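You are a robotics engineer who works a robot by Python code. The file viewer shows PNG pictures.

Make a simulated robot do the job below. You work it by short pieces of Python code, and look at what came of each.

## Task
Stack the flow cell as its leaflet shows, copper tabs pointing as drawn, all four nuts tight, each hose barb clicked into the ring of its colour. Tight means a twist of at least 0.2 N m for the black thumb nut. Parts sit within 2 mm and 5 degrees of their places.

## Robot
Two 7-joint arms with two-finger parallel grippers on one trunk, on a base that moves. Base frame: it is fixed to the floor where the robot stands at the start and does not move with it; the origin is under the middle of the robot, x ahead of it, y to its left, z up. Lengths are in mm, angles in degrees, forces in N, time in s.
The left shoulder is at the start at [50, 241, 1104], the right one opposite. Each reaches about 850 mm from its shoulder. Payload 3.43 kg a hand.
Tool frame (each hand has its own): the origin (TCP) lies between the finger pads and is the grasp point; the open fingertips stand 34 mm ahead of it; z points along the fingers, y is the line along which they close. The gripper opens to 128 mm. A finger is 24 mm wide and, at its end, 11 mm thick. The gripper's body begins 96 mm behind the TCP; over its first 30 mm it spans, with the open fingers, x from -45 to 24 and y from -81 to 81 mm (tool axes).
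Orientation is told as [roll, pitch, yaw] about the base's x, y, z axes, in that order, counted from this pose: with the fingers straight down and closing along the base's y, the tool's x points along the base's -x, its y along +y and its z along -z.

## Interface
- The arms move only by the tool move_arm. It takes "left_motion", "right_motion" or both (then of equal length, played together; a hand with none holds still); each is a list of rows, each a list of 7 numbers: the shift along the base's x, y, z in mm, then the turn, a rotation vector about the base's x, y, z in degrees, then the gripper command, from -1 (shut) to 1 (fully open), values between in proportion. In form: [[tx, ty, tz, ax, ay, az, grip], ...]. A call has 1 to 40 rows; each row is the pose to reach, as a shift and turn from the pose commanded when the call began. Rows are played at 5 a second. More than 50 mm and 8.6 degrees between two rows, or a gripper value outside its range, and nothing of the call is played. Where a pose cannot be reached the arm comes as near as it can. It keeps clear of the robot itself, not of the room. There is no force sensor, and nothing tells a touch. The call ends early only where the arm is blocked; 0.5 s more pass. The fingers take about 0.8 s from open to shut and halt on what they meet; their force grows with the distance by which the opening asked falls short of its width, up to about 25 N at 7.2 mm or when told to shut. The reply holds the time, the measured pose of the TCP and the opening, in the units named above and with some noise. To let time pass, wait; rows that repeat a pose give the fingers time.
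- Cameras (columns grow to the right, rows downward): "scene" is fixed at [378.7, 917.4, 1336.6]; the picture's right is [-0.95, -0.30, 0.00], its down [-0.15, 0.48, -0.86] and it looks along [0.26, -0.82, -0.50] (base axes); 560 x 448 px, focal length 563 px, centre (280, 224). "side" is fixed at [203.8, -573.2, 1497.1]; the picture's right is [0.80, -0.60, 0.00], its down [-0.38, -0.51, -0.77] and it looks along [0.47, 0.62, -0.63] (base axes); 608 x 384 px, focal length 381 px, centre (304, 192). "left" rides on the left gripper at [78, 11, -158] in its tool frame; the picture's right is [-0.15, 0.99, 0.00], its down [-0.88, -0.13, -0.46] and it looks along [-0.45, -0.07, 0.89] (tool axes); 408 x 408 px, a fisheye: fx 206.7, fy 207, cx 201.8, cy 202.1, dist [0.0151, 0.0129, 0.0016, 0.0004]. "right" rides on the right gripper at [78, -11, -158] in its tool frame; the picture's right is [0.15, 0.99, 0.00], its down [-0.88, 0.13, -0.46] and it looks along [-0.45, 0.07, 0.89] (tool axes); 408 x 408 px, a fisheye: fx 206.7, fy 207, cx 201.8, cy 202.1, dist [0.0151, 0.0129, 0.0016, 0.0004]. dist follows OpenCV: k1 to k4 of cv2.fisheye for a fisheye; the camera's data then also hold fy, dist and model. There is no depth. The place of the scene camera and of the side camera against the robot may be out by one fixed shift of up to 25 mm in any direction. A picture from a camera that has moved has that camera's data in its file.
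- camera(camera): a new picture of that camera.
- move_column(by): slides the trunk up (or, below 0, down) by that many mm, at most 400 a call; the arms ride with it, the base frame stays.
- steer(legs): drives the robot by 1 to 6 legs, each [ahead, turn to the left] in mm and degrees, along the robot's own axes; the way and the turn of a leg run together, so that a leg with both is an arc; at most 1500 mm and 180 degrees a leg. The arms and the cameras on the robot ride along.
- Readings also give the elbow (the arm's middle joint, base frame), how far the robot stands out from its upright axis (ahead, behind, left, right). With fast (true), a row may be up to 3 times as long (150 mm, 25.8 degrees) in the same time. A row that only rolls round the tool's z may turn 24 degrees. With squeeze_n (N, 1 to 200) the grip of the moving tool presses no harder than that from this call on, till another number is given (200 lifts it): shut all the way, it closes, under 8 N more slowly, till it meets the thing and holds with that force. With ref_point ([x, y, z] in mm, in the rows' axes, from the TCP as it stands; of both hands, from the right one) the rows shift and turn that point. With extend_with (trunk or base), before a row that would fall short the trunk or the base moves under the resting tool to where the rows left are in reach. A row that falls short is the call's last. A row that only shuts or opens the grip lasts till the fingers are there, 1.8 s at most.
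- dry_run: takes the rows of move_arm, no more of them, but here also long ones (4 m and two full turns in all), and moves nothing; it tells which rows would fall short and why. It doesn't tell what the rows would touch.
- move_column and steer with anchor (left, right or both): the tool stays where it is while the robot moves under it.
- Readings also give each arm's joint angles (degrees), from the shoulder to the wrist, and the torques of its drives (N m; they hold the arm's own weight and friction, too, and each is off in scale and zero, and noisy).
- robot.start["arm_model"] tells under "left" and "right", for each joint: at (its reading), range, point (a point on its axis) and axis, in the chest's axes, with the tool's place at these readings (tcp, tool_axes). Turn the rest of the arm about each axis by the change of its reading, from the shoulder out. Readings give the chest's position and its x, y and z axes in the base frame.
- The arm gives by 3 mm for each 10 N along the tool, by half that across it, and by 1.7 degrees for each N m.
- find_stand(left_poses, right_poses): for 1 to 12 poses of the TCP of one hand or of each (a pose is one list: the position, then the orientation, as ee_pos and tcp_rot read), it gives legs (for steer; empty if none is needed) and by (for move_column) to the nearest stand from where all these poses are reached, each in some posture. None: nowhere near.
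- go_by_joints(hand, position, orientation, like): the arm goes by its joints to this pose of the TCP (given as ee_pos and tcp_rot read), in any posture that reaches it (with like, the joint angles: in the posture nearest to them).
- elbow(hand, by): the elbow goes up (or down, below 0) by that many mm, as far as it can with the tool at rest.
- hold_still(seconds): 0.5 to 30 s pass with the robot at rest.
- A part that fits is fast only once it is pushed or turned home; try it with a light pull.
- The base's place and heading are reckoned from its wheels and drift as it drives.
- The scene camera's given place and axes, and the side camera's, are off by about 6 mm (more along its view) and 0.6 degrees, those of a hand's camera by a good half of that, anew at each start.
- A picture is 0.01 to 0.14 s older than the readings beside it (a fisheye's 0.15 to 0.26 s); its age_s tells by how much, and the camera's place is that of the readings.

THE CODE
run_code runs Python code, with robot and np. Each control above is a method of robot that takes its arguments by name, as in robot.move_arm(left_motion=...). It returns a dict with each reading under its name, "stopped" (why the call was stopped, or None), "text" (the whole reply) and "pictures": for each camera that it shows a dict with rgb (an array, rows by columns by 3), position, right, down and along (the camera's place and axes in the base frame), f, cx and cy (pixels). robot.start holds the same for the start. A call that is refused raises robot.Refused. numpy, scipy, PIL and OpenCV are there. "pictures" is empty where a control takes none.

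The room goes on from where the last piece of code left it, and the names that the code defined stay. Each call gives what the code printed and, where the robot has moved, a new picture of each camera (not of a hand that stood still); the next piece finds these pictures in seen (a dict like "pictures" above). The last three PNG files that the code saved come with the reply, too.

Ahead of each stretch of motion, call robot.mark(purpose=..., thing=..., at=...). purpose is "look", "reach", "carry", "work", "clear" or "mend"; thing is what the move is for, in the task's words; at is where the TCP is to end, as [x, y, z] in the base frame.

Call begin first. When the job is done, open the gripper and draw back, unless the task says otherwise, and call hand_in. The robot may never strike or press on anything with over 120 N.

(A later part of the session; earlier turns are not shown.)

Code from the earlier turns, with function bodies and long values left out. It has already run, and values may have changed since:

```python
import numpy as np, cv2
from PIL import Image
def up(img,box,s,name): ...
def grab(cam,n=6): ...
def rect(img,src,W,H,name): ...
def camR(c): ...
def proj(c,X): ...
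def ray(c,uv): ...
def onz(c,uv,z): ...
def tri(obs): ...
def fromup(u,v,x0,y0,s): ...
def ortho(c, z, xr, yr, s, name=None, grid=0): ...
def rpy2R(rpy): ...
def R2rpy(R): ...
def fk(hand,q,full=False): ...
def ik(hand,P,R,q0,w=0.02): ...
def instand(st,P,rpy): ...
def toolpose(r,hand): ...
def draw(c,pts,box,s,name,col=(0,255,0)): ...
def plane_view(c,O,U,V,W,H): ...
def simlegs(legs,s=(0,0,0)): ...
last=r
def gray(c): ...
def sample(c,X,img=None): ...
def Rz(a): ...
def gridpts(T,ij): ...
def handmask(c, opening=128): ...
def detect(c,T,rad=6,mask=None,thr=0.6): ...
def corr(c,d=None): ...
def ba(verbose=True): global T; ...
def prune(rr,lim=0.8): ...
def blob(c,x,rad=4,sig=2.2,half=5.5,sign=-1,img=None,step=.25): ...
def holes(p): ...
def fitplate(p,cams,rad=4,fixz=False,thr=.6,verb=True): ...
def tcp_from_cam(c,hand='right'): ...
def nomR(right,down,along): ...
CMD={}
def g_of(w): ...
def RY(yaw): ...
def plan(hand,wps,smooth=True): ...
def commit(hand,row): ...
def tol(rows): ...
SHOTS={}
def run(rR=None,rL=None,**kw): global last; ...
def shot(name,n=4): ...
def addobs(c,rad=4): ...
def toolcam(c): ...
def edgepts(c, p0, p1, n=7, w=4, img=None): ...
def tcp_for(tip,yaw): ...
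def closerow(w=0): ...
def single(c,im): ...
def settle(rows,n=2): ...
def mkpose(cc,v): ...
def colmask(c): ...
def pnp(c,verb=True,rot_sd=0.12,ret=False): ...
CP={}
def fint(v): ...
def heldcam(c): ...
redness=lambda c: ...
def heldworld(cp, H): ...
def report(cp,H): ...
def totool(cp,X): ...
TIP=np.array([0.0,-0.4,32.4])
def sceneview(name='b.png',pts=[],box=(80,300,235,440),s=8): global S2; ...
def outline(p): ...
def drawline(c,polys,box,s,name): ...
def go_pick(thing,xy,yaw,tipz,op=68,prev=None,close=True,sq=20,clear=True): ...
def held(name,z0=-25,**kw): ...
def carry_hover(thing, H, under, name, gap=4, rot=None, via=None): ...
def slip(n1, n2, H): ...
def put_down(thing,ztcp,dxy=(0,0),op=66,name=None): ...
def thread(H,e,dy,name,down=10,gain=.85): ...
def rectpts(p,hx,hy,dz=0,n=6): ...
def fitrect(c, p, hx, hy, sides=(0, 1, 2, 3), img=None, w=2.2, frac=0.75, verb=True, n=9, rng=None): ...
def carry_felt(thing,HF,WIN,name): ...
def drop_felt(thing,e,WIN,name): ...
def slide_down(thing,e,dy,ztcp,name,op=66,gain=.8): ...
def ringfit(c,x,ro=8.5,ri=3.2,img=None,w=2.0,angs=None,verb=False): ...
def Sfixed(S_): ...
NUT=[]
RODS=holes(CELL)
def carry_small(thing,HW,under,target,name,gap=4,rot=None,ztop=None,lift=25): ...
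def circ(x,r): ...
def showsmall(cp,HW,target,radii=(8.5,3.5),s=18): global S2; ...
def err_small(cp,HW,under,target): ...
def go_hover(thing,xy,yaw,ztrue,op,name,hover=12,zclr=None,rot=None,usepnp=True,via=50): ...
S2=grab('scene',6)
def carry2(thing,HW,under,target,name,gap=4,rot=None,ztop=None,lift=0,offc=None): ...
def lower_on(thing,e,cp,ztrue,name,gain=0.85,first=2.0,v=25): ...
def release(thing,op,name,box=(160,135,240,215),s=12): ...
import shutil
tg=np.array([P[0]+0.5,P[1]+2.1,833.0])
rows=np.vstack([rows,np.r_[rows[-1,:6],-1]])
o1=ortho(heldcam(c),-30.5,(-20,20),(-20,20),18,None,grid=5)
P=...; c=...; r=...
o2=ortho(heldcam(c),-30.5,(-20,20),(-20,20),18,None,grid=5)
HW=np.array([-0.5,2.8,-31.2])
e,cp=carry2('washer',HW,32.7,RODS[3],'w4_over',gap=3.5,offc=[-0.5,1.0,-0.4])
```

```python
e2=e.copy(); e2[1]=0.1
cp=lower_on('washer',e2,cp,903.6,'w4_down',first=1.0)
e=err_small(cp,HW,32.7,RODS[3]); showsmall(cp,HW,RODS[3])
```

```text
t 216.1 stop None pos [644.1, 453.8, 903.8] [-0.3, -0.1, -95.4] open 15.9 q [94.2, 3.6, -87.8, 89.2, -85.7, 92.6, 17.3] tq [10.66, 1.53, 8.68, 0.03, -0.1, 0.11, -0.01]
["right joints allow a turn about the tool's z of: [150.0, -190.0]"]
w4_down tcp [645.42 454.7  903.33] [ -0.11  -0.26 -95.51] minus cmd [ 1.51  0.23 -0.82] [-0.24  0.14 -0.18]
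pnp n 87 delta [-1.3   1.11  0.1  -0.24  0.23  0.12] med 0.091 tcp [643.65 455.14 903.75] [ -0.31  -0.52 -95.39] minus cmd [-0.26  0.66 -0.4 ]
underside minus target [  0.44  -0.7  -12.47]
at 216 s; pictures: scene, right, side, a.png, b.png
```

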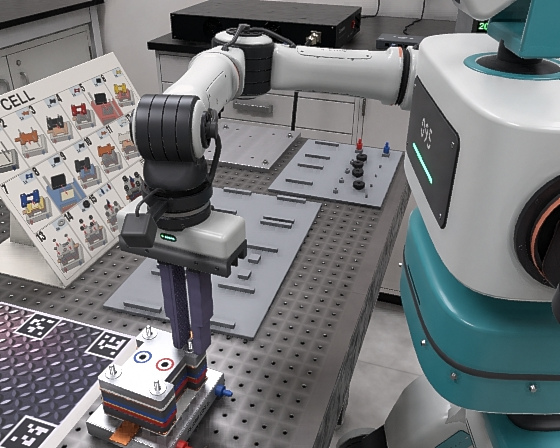

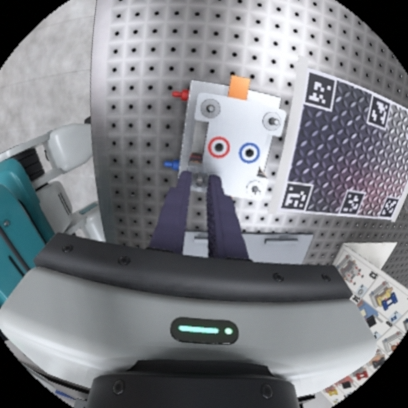

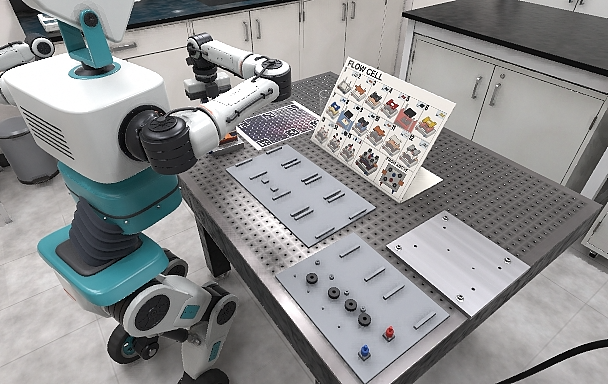

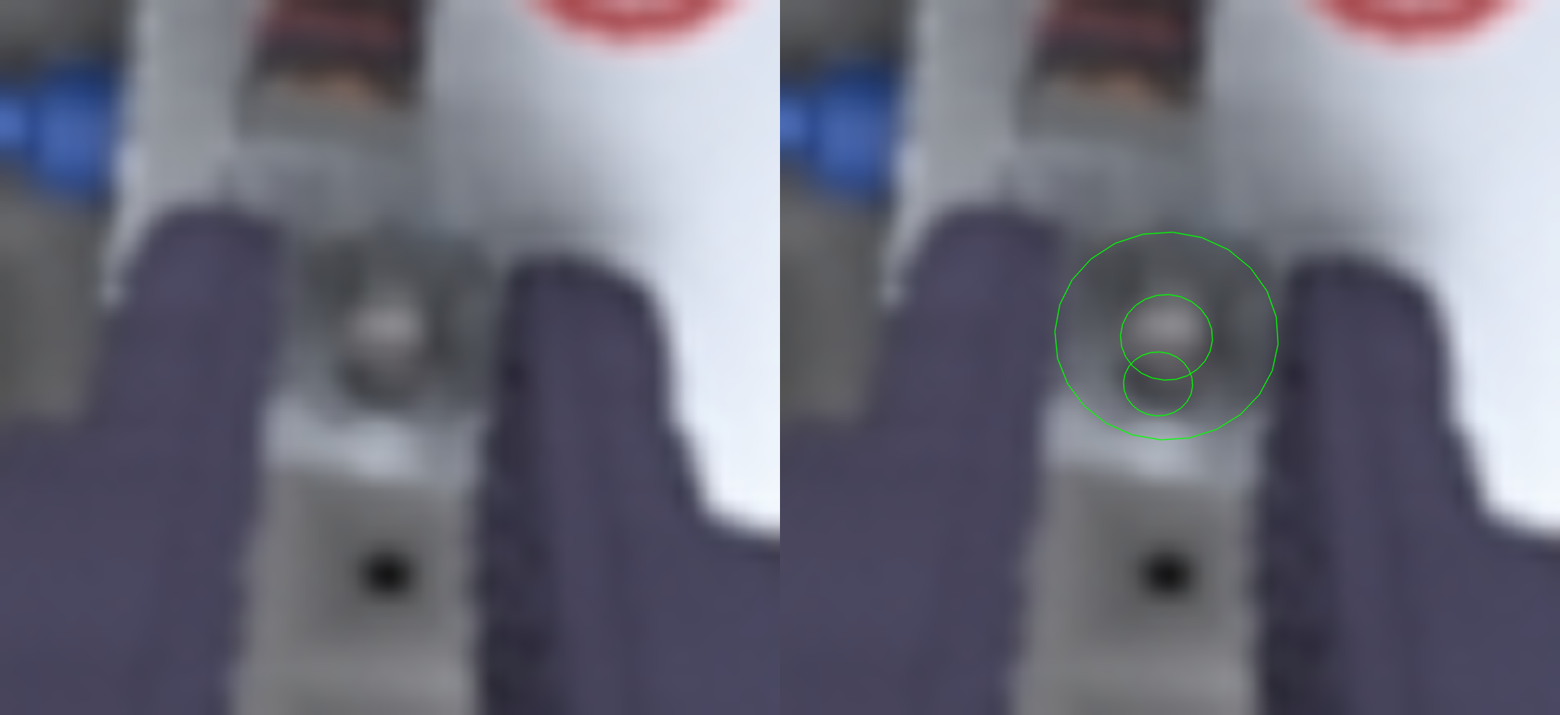

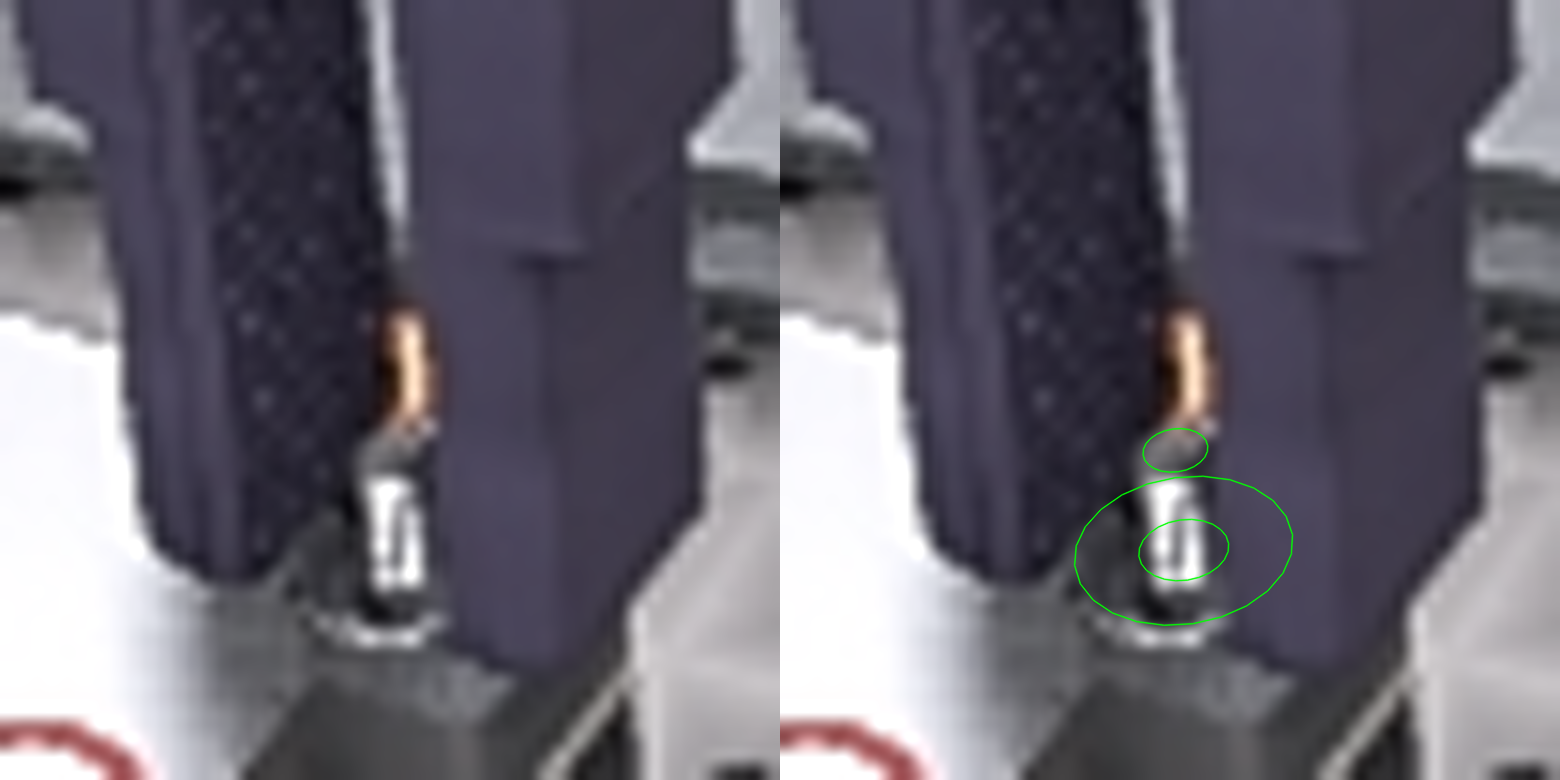

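```python
cp=release('washer',26,'w4_rel',box=(170,85,300,215),s=8)
sd=grab('side',8); up(sd['rgb'],(315,125,415,200),14,'c.png')
PORT=[]
for k in ['w3_over','w3_rel','w4_over','w4_rel']:
    print(k,[blob(CP[k],[x,y,869.8],rad=3,sig=2.6,half=5.5)[0] for x,y in [(659.9,491.9),(689.8,489.1)]])
```

```text
t 216.9 stop None pos [644.2, 453.7, 903.8] [-0.2, -0.1, -95.5] open 26.0 q [94.2, 3.6, -87.8, 89.2, -85.7, 92.6, 17.3] tq [11.1, 0.64, 9.06, -0.14, -0.01, 0.15, -0.06]
["right joints allow a turn about the tool's z of: [150.0, -190.0]"]
w4_rel tcp [645.46 454.62 903.32] [ -0.1   -0.25 -95.51] minus cmd [ 1.55  0.14 -0.83] [-0.24  0.12 -0.18]
pnp n 86 delta [-1.74  0.95 -0.54 -0.21  0.11  0.12] med 0.093 tcp [643.59 454.99 903.06] [ -0.18  -0.47 -95.39] minus cmd [-0.32  0.51 -1.09]
w3_over [array([659.71, 492.  , 869.8 ]), array([689.66, 489.16, 869.8 ])]
w3_rel [array([659.43, 492.03, 869.8 ]), array([689.51, 489.08, 869.8 ])]
w4_over [array([659.43, 491.97, 869.8 ]), array([689.39, 489.  , 869.8 ])]
w4_rel [array([660.01, 492.13, 869.8 ]), array([690.18, 489.35, 869.8 ])]
at 217 s; pictures: scene, right, side, a.png, b.png, c.png
```

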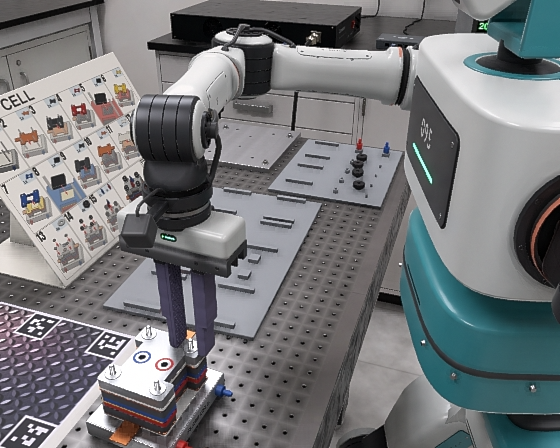

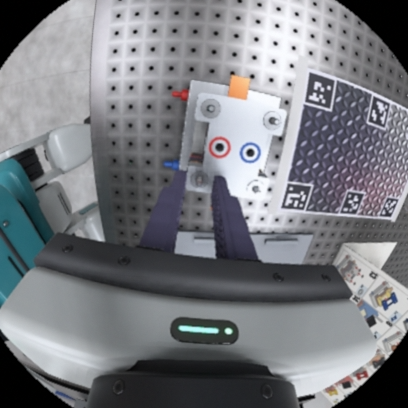

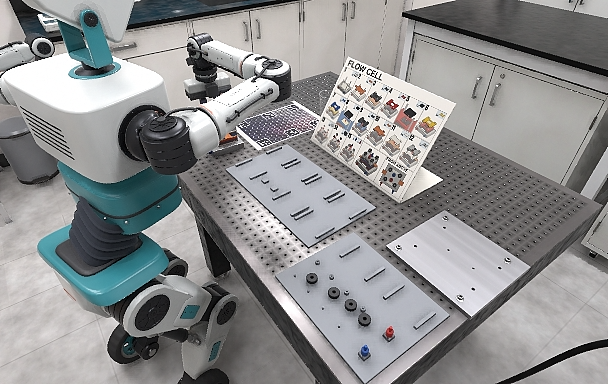

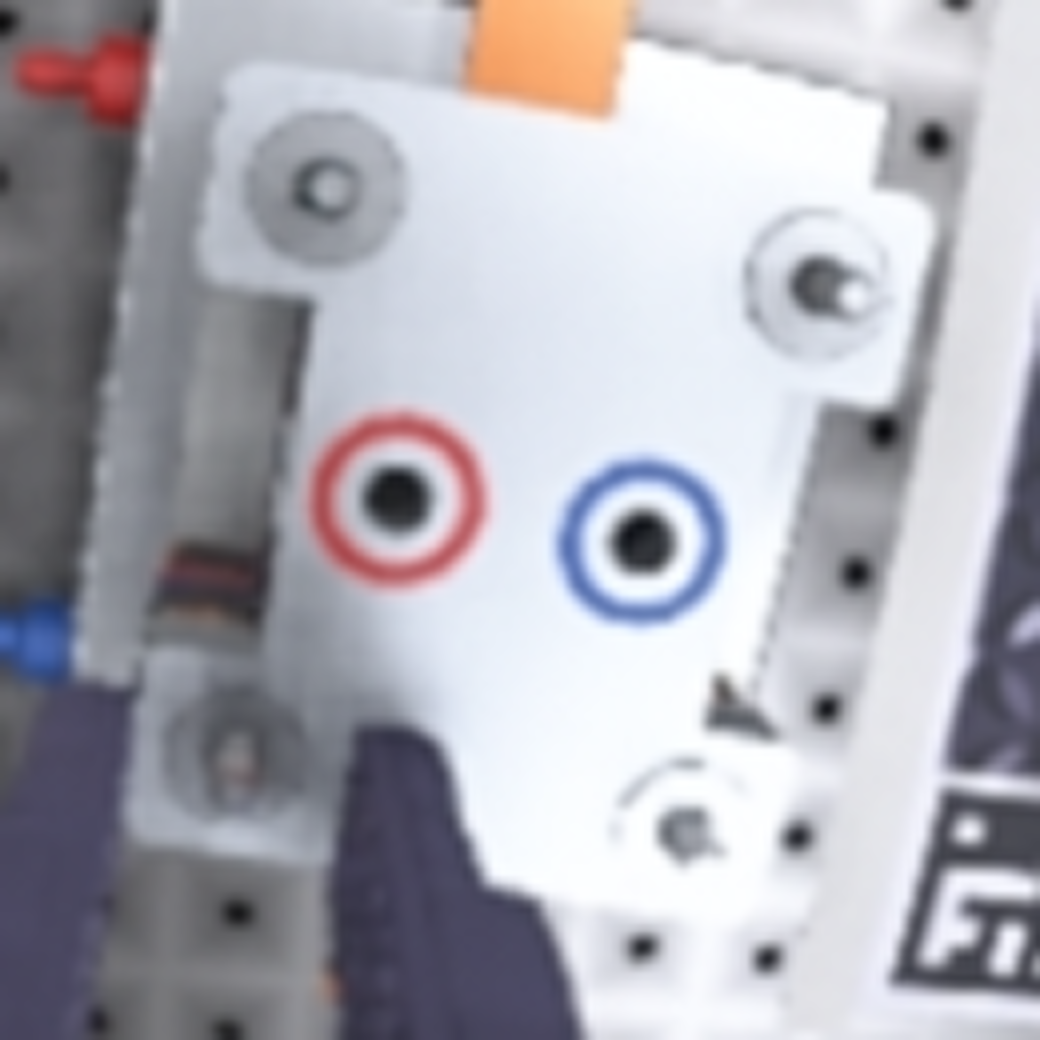

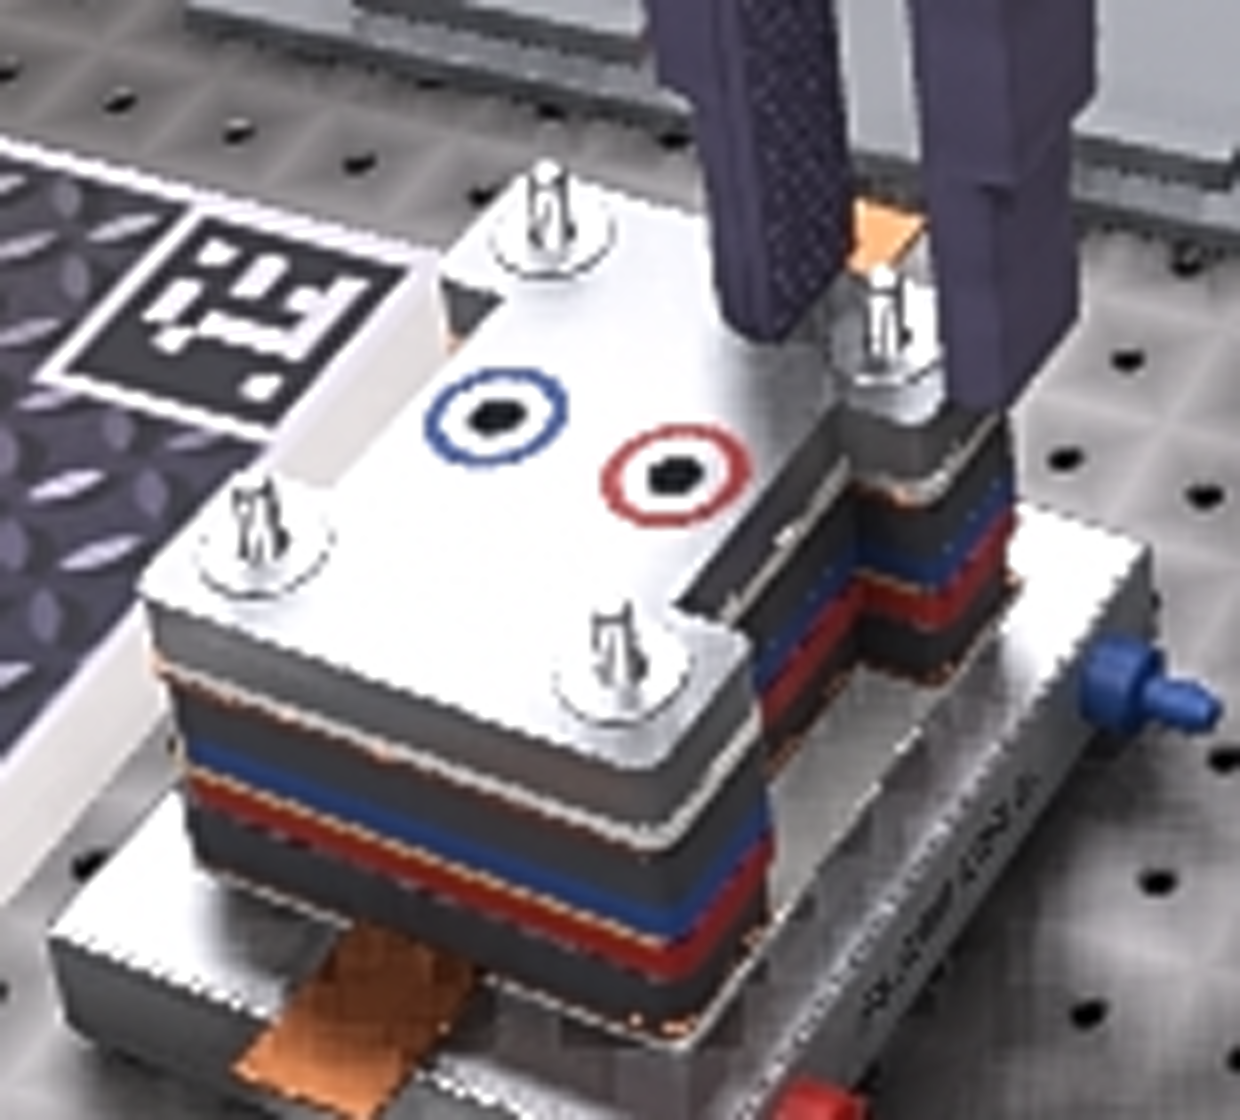

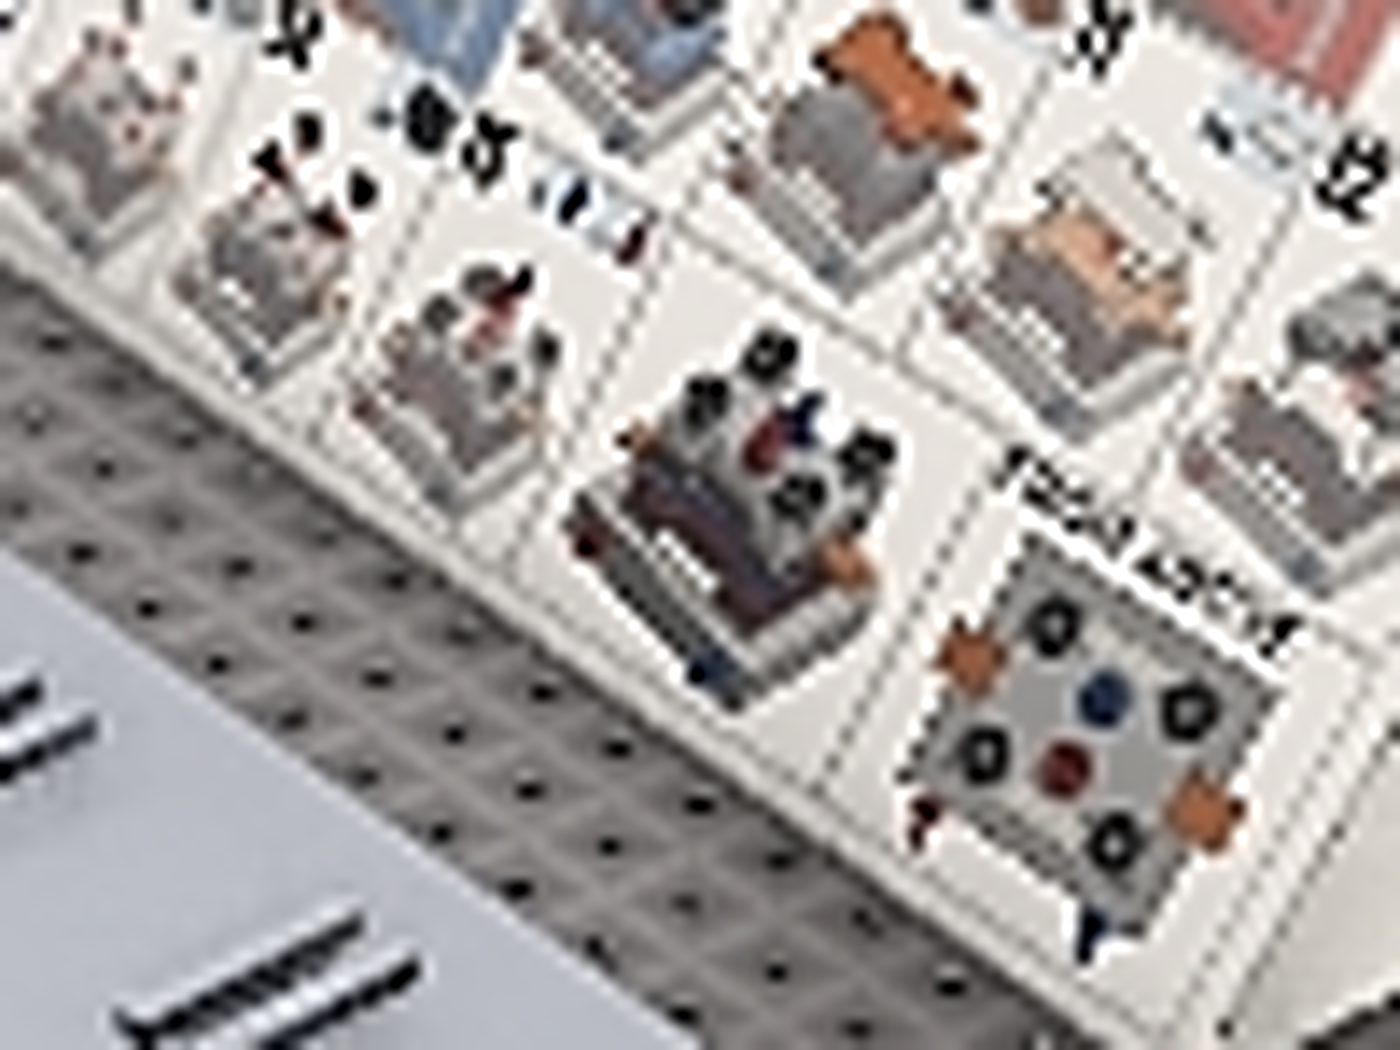

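```python
for k in ['w3_hover','w3_grip','w2_grip','w1_hover2']:
    print(k,blob(CP[k],[555,-163.7,814.2],rad=4,sig=2.2)[0]); ringfit(CP[k],[555,-163.7,814.2],ro=12,verb=True)
cq=CP['w4_hover']
for n_ in NUT[1:]: print(blob(cq,[n_[0],n_[1],814.2],rad=4,sig=2.2)[0]); ringfit(cq,[n_[0],n_[1],814.2],ro=12,verb=True)
S2=grab('scene',8); o1=draw(S2,[],(340,135,400,200),14,None)
o2=draw(SHOTS['w1_hover2'],[],(235,215,310,280),14,None)
Image.fromarray(np.hstack([o1,o2])).save('a.png')
P=CMD['right'][0]
rows=[[0,0,25,0,0,a,0] for a in (60,120,170,100,0,-100,-150)]
print(robot.dry_run(right_motion=rows)['text'])
```

```text
w3_hover [ 553.95 -163.53  814.2 ]
ring [ 554.87 -163.15  814.2 ] 13.08 med 0.23
w3_grip [ 554.28 -163.15  814.2 ]
ring [ 555.04 -162.96  814.2 ] 12.92 med 0.28
w2_grip [ 553.93 -163.11  814.2 ]
ring [ 554.35 -162.35  814.2 ] 12.99 med 0.35
w1_hover2 [ 555.33 -163.84  814.2 ]
ring [ 555.62 -163.53  814.2 ] 12.57 med 0.26
[ 567.66 -225.45  814.2 ]
code57:10: RuntimeWarning: invalid value encountered in scalar divide
  m=np.clip(dp-.5*dp[j],0,None)*(np.abs(s-s[j])<1.3); pts.append(x+(ro+m@s/m.sum())*n)
Traceback (most recent call last):
  File "code92", line 4, in <module>
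    for n_ in NUT[1:]: print(blob(cq,[n_[0],n_[1],814.2],rad=4,sig=2.2)[0]); ringfit(cq,[n_[0],n_[1],814.2],ro=12,verb=True)
                                                                             ~~~~~~~^^^^^^^^^^^^^^^^^^^^^^^^^^^^^^^^^^^^^^^^
  File "code57", line 11, in ringfit
    pts=np.array(pts); f=least_squares(lambda v:np.hypot(pts[:,0]-v[0],pts[:,1]-v[1])-v[2],[x[0],x[1],ro],loss='soft_l1',f_scale=.1)
                         ~~~~~~~~~~~~~^^^^^^^^^^^^^^^^^^^^^^^^^^^^^^^^^^^^^^^^^^^^^^^^^^^^^^^^^^^^^^^^^^^^^^^^^^^^^^^^^^^^^^^^^^^^^^
ValueError: Residuals are not finite in the initial point.
at 217 s; pictures: none, as the robot has not moved
```

```python
for n_ in NUT[2:]: print(blob(cq,[n_[0],n_[1],814.2],rad=4,sig=2.2)[0]); ringfit(cq,[n_[0],n_[1],814.2],ro=12,verb=True)
S2=grab('scene',8); o1=draw(S2,[],(340,135,400,200),14,None)
o2=draw(SHOTS['w1_hover2'],[],(235,215,310,280),14,None)
Image.fromarray(np.hstack([o1,o2])).save('a.png')
P=CMD['right'][0]
rows=[[0,0,25,0,0,a,0] for a in (60,120,180,100,0,-100,-150)]
print(robot.dry_run(right_motion=rows)['text'])
```

```text
[ 575.24 -268.42  814.2 ]
ring [ 575.43 -269.28  814.2 ] 12.76 med 0.15
[ 574.1  -309.69  814.2 ]
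ring [ 574.02 -309.84  814.2 ] 12.47 med 0.06
every row is in reach
at 217 s; pictures: scene, side, a.png
```

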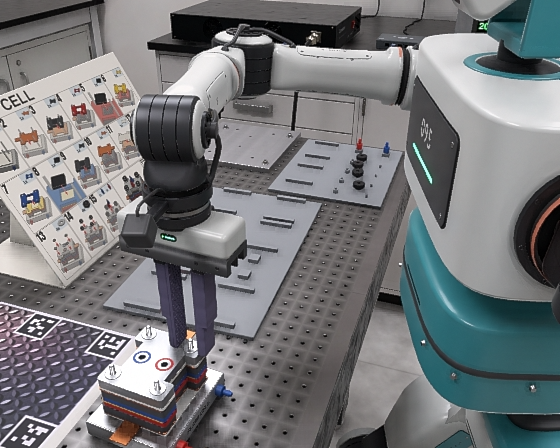

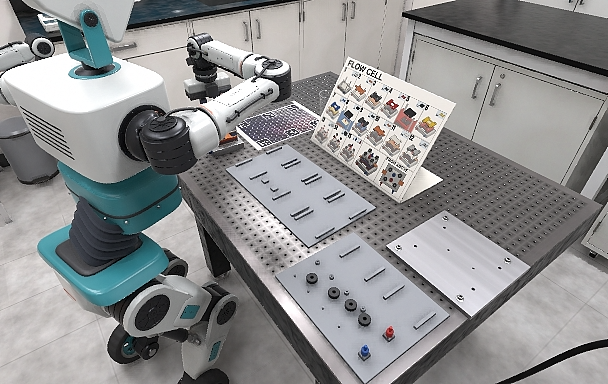

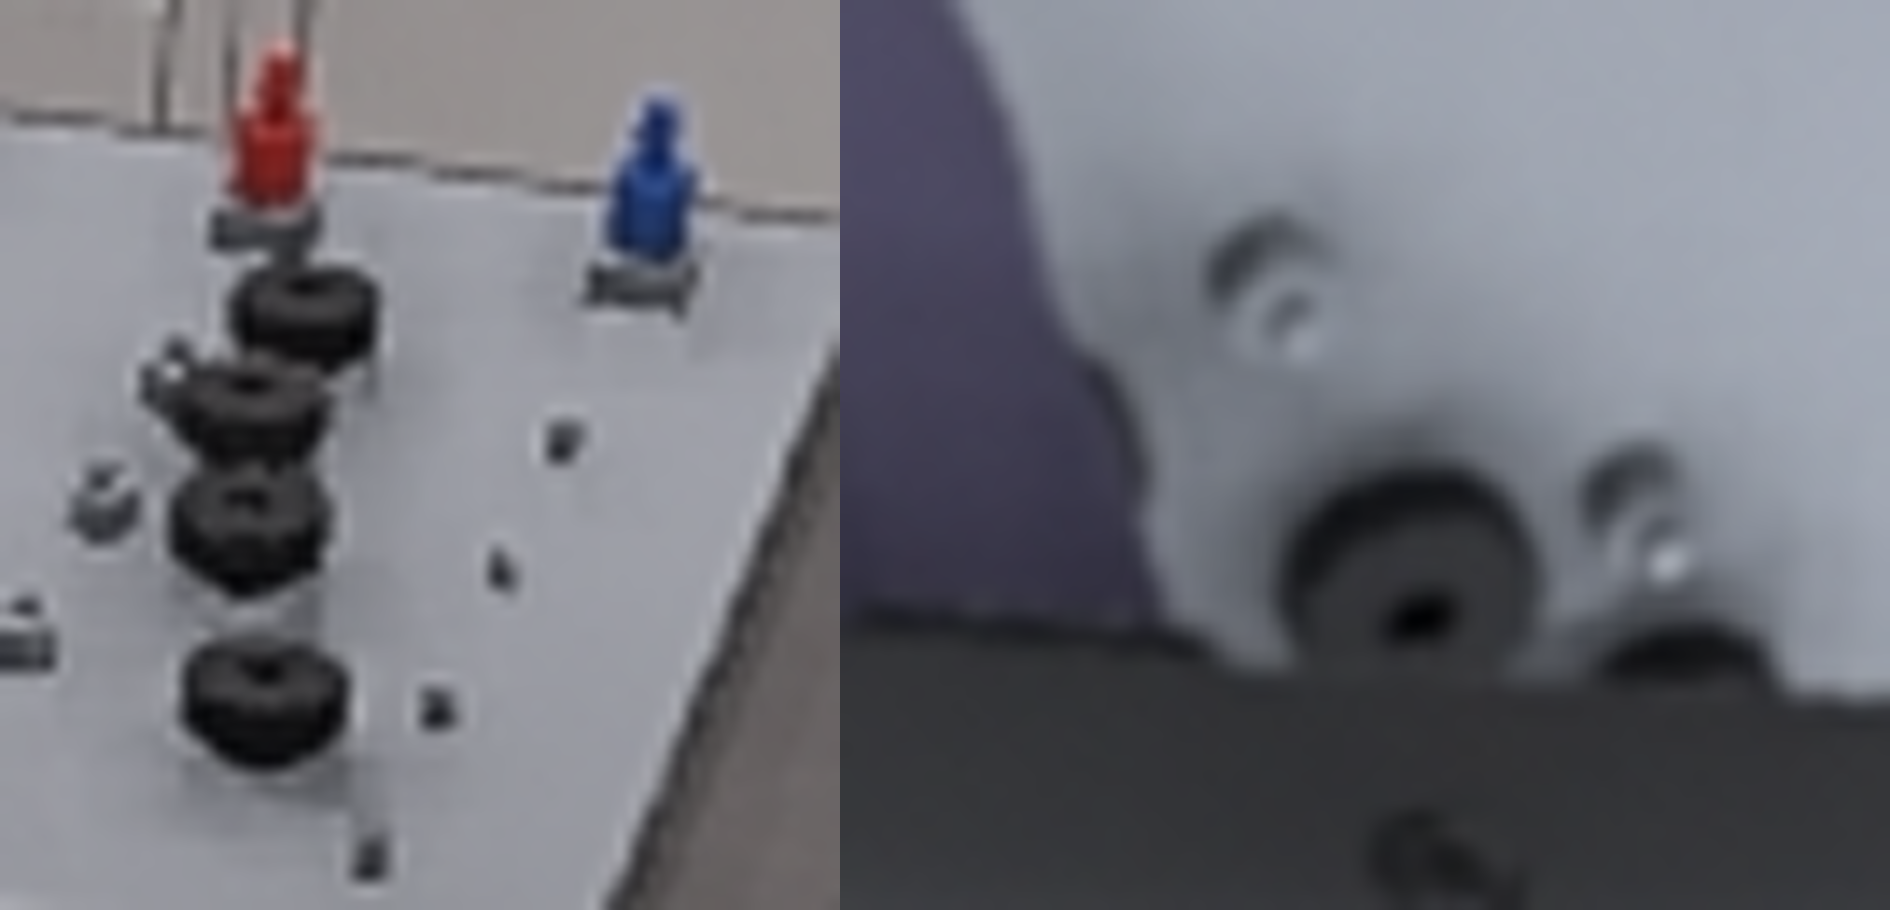

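```python
OFFS=np.array([-1.4,0.2,-1.4])
tg,cp=go_hover('thumb nut',(554.8,-163.4),-20,837.4,36,'n1_hover',hover=14)
print(blob(cp,[555,-163.5,814.2],rad=4,sig=2.2)); x,ro=ringfit(cp,[555,-163.5,814.2],ro=12.5,verb=True)
ortho(cp,814.2,(520,590),(-200,-130),13,'a.png',grid=10); print('midline',cp['tcp']+cp['Rt']@TIP)
```

```text
t 219.6 stop None pos [600.5, 135.9, 915.9] [-0.2, 0.1, -61.0] open 31.2 q [91.4, 68.4, -78.5, 143.9, -79.1, 97.1, -26.7] tq [6.12, -0.67, 5.97, -1.23, 0.01, 0.23, 0.01]
['right hand out of reach, approached as far as the arm can: row 11 (row 11: joint 4 at its end (1 is at the shoulder); short by 23.0 mm and 3.0 degrees)', "right joints allow a turn about the tool's z of: [200.0, -140.0]"]
n1_hover tcp [600.71 136.98 915.24] [ -0.11   0.03 -60.8 ] minus cmd [ 44.37 300.21  62.44] [ -0.07   0.1  -40.8 ]
pnp n 97 delta [-2.08 -1.39 -0.27  0.09 -0.23 -0.13] med 0.107 tcp [599.14 135.74 915.06] [  0.13  -0.01 -60.93] minus cmd [ 42.81 298.96  62.26]
(array([ 555.19, -161.07,  814.2 ]), np.float32(0.50745666))
ring [ 556.01 -164.67  814.2 ] 15.0 med 0.66
midline [598.86 135.58 882.66]
at 220 s; pictures: scene, right, side, a.png
```

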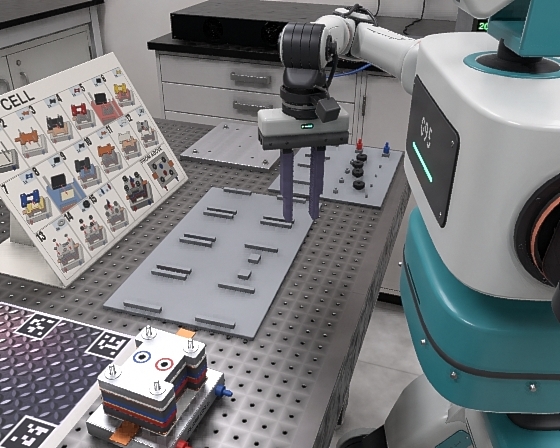

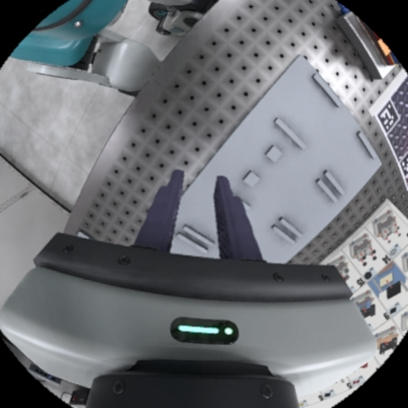

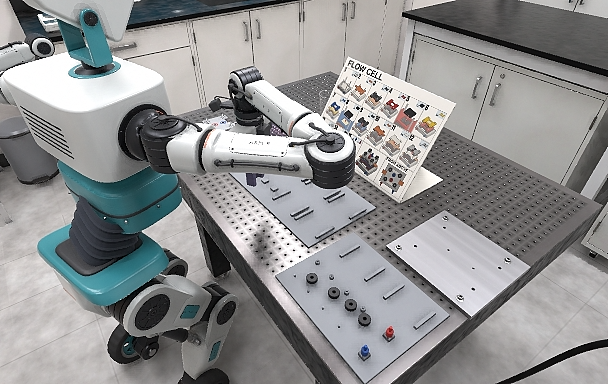

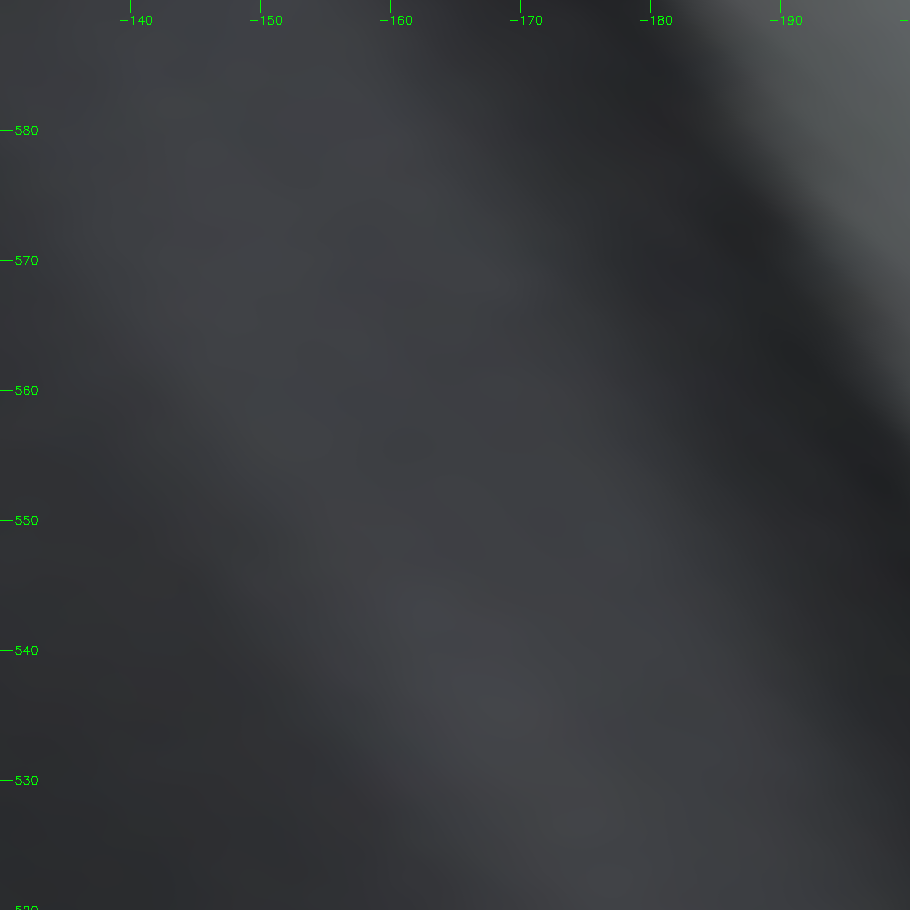

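```python
print(last['text'])
SH=np.array([390.6,74.7])
CMD['right'][0]=np.array([600.6,135.6,916.0]); CMD['right'][1]=RY(-60.95)
CMD['right'][2]=g_of(31.2)
tgh=tg+[0,0,40]
wps=[([632,60,912],RY(-51),None,200),([622,-40,903],RY(-37),None,240),(np.r_[tgh[:2]+[8,10],tgh[2]+10],RY(-20),36,240),(tgh,None,None,70)]
rows=settle(plan('right',wps),1); print(len(rows)); print(robot.dry_run(right_motion=tol(rows))['text'])
```

```text
time: 219.6
left_ee_pos: [289.4, 786.1, 890.5]
left_tcp_rot: [-0.1, 0.0, 16.0]
left_opening: 128.0
left_joint angles: [95.9, 132.8, -87.0, 138.4, 93.0, -97.8, 5.7]
left_joint torques: [-1.48, -0.96, 4.72, -0.8, -0.11, 0.07, -0.01]
left_elbow: [2.0, 710.2, 1083.6]
right_ee_pos: [600.5, 135.9, 915.9]
right_tcp_rot: [-0.2, 0.1, -61.0]
right_opening: 31.2
right_joint angles: [91.4, 68.4, -78.5, 143.9, -79.1, 97.1, -26.7]
right_joint torques: [6.12, -0.67, 5.97, -1.23, 0.01, 0.23, 0.01]
right_elbow: [595.0, -160.8, 1110.7]
right hand out of reach, approached as far as the arm can: row 11 (row 11: joint 4 at its end (1 is at the shoulder); short by 23.0 mm and 3.0 degrees)
right joints allow a turn about the tool's z of: [200.0, -140.0]
trunk travel left (down, up): [-275.0, 126.0]
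robot x, y, heading: [275.6, 292.7, 16.3]
stands out: [341.0, 280.0, 554.0, 580.0]
chest position: [274.1, 289.8, 1103.4]
chest axes: [[0.9607, 0.2777, -0.0002], [-0.2777, 0.9607, -0.0003], [0.0001, 0.0003, 1.0]]
14
every row is in reach
at 220 s; pictures: scene, side
```

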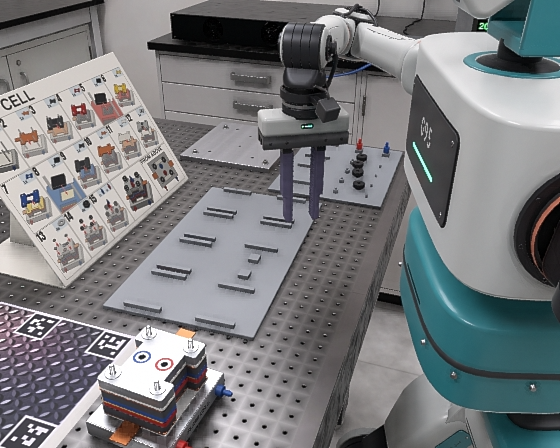

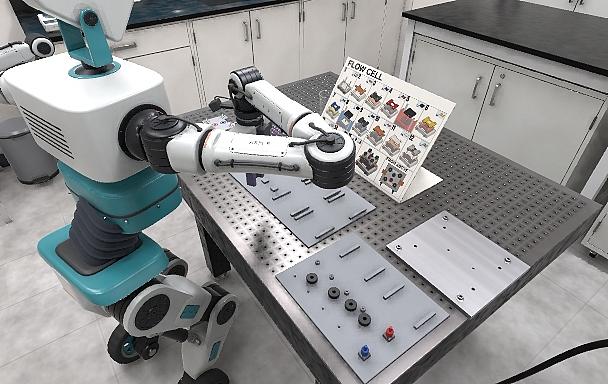

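```python
tgh=tg+[0,0,18]
robot.mark(purpose='reach',thing='thumb nut',at=tg.tolist())
wps=[([632,60,912],RY(-51),None,200),([622,-40,903],RY(-37),None,240),(np.r_[tgh[:2]+[8,10],tgh[2]+28],RY(-20),36,240),(tgh+[0,0,14],None,None,100),(tgh,None,None,60)]
r=run(settle(plan('right',wps),2))
c=shot('n1_hover'); cp=pnp(c); CP['n1_hover']=cp
print(blob(cp,[555,-163.5,814.2],rad=4,sig=2.2)); x,ro=ringfit(cp,[555,-163.5,814.2],ro=12.5,verb=True)
ortho(cp,814.2,(520,590),(-200,-130),13,'a.png',grid=10); print('midline',cp['tcp']+cp['Rt']@TIP, CMD['right'][0])
```

```text
t 224.1 stop None pos [555.4, -163.7, 855.2] [-0.4, -0.2, -19.8] open 36.9 q [88.8, 134.4, -92.4, 131.4, -91.9, 87.2, -147.0] tq [-2.31, 0.51, 7.56, 0.55, -0.02, 0.17, -0.03]
["right joints allow a turn about the tool's z of: [320.0, -20.0]"]
n1_hover tcp [ 555.33 -163.11  854.73] [ -0.48  -0.02 -19.79] minus cmd [-1.    0.11 -2.07] [-0.46  0.15  0.21]
pnp n 35 delta [-0.36 -0.62 -2.08  0.01 -0.06  0.02] med 0.052 tcp [ 555.15 -163.66  852.73] [ -0.45  -0.07 -19.78] minus cmd [-1.19 -0.44 -4.07]
(array([ 553.6 , -163.02,  814.2 ]), np.float32(0.9631101))
ring [ 552.62 -163.    814.2 ] 13.03 med 0.28
midline [ 554.96 -164.29  820.33] [ 556.34 -163.22  856.8 ]
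at 224 s; pictures: scene, right, side, a.png
```

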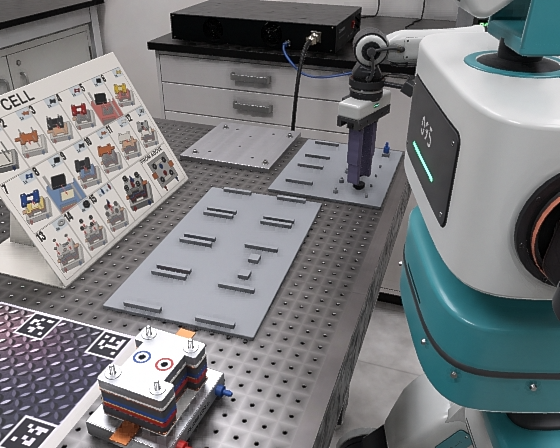

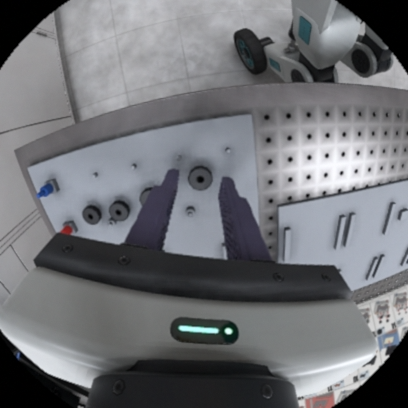

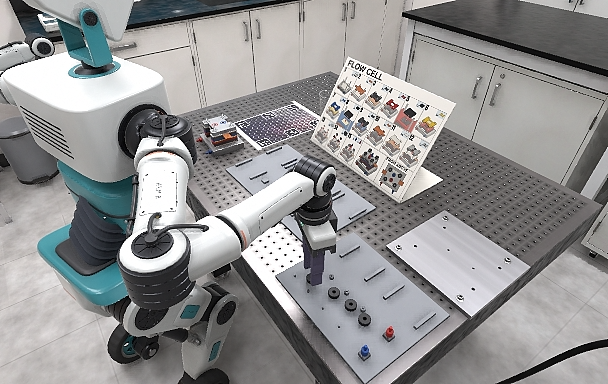

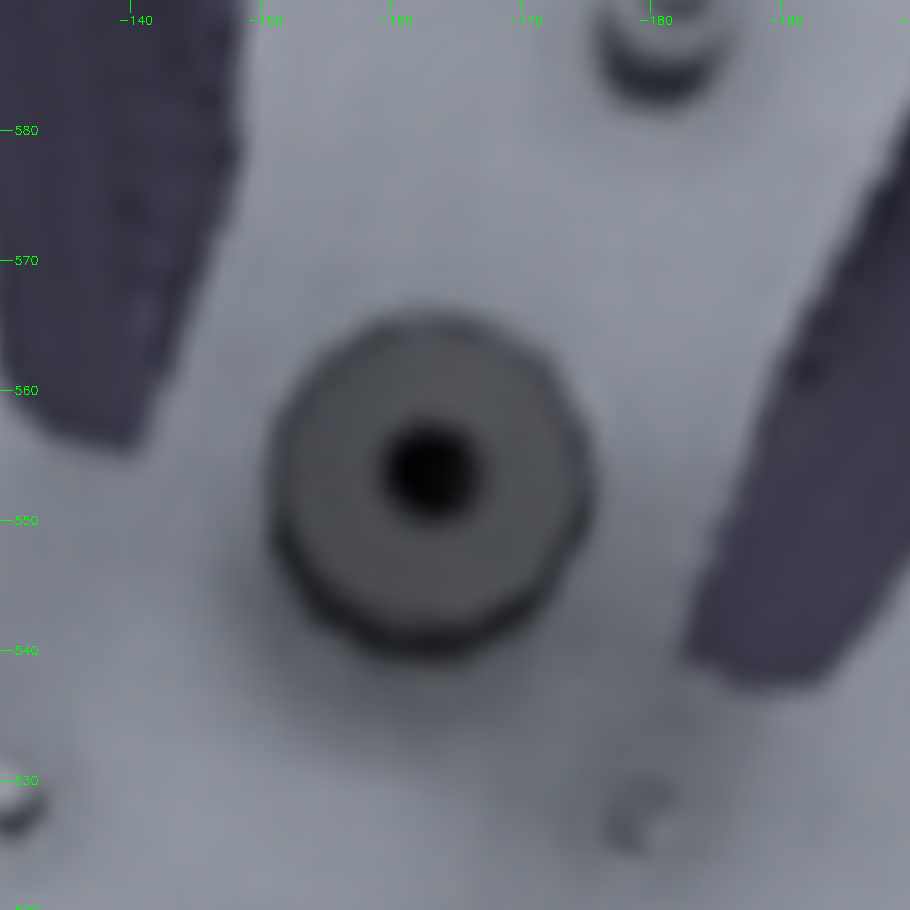

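```python
obs=[]
for k in ['w3_hover','w3_grip','w2_grip','w1_hover2','w1_grip','n1_hover']:
    b=blob(CP[k],[554.3,-163.3,813.5],rad=4,sig=2.2)[0]; print(k,b,CP[k]['position']); obs.append((CP[k],proj(CP[k],b)[0]))
print(tri(obs))
sd=grab('side',6); sd['hand']='side'; q=corr(sd)
for i in (1,2,3):
    print(i,blob(q,np.r_[NUT[i][:2],813.5],rad=4,sig=2.2)[0])
for k in ['w3_hover','w1_hover2','n1_hover','w4_hover']:
    print(k,[blob(CP[k],np.r_[NUT[i][:2],813.5],rad=4,sig=2.2) for i in (1,2,3)])
```

```text
w3_hover [ 553.74 -163.63  813.5 ] [ 610.46 -135.83 1004.31]
w3_grip [ 554.07 -163.26  813.5 ] [ 608.45 -135.93  990.28]
w2_grip [ 553.8  -163.32  813.5 ] [ 588.43 -107.52  997.34]
w1_hover2 [ 554.86 -164.11  813.5 ] [ 680.2   -90.07 1003.74]
w1_grip [ 554.87 -164.18  813.5 ] [678.97 -88.14 990.72]
n1_hover [ 553.86 -163.08  813.5 ] [ 481.08 -145.44 1012.58]
(array([ 554.03, -163.74,  812.93]), [array([ 0.5, -0. ]), array([0.2, 0.4]), array([0.3, 0.3]), array([-0.6,  0.1]), array([-0.7,  0. ]), array([-0.6,  0.1])])
1 [ 567.08 -223.8   813.5 ]
2 [ 574.97 -268.23  813.5 ]
3 [ 573.71 -310.1   813.5 ]
w3_hover [(array([ 565.18, -221.2 ,  813.5 ]), np.float32(0.82159686)), (None, 0), (array([ 576.67, -307.48,  813.5 ]), np.float32(0.447122))]
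w1_hover2 [(None, 0), (array([ 576.64, -267.25,  813.5 ]), np.float32(0.98350424)), (None, 0)]
n1_hover [(None, 0), (array([ 574.84, -265.87,  813.5 ]), np.float32(0.9826973)), (array([ 573.6 , -307.21,  813.5 ]), np.float32(0.9828842))]
w4_hover [(array([ 567.54, -225.1 ,  813.5 ]), np.float32(0.9420542)), (array([ 575.15, -268.24,  813.5 ]), np.float32(0.95243114)), (array([ 574.01, -309.66,  813.5 ]), np.float32(0.9544476))]
at 224 s; pictures: none, as the robot has not moved
```

```python
P=CMD['right'][0]; tg=np.array([P[0]-0.85,P[1]+1.0,839.3])
robot.mark(purpose='reach',thing='thumb nut',at=tg.tolist())
rows=plan('right',[(tg+[0,0,3],None,None,50),(tg,None,None,15)])
rows=np.vstack([rows,np.r_[rows[-1,:6],-1]])
r=run(rows,squeeze_n=200)
c=shot('n1_grip'); cp=pnp(c); CP['n1_grip']=cp
hc=heldcam(c); zt=813.2-cp['tcp'][2]; print(zt,blob(hc,[-0.4,0,zt],rad=4,sig=2.2),blob(hc,[-0.4,0,-24],rad=4,sig=2.2))
ortho(hc,-24,(-25,25),(-25,25),18,'a.png',grid=5)
S2=grab('scene',4); draw(S2,[],(335,160,385,205),18,'b.png')
```

```text
t 226.2 stop None pos [555.6, -163.6, 838.0] [-0.4, 0.0, -19.8] open 25.1 q [89.1, 134.1, -96.0, 131.2, -94.2, 84.9, -146.8] tq [-2.28, -0.49, 7.43, 0.55, -0.03, 0.19, -0.04]
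["right joints allow a turn about the tool's z of: [320.0, -20.0]"]
n1_grip tcp [ 554.71 -162.77  839.66] [ -0.42   0.05 -19.86] minus cmd [-0.78 -0.55  0.36] [-0.38  0.19  0.14]
pnp n 33 delta [-0.28 -0.3  -3.66 -0.   -0.02  0.11] med 0.051 tcp [ 554.52 -162.94  836.02] [ -0.41   0.03 -19.75] minus cmd [-0.96 -0.71 -3.28]
-22.823347939547943 (array([ -0.55,   0.15, -22.82]), np.float32(0.9448028)) (array([ -0.5 ,  -0.34, -24.  ]), np.float32(0.94348407))
at 226 s; pictures: scene, right, side, a.png, b.png
```

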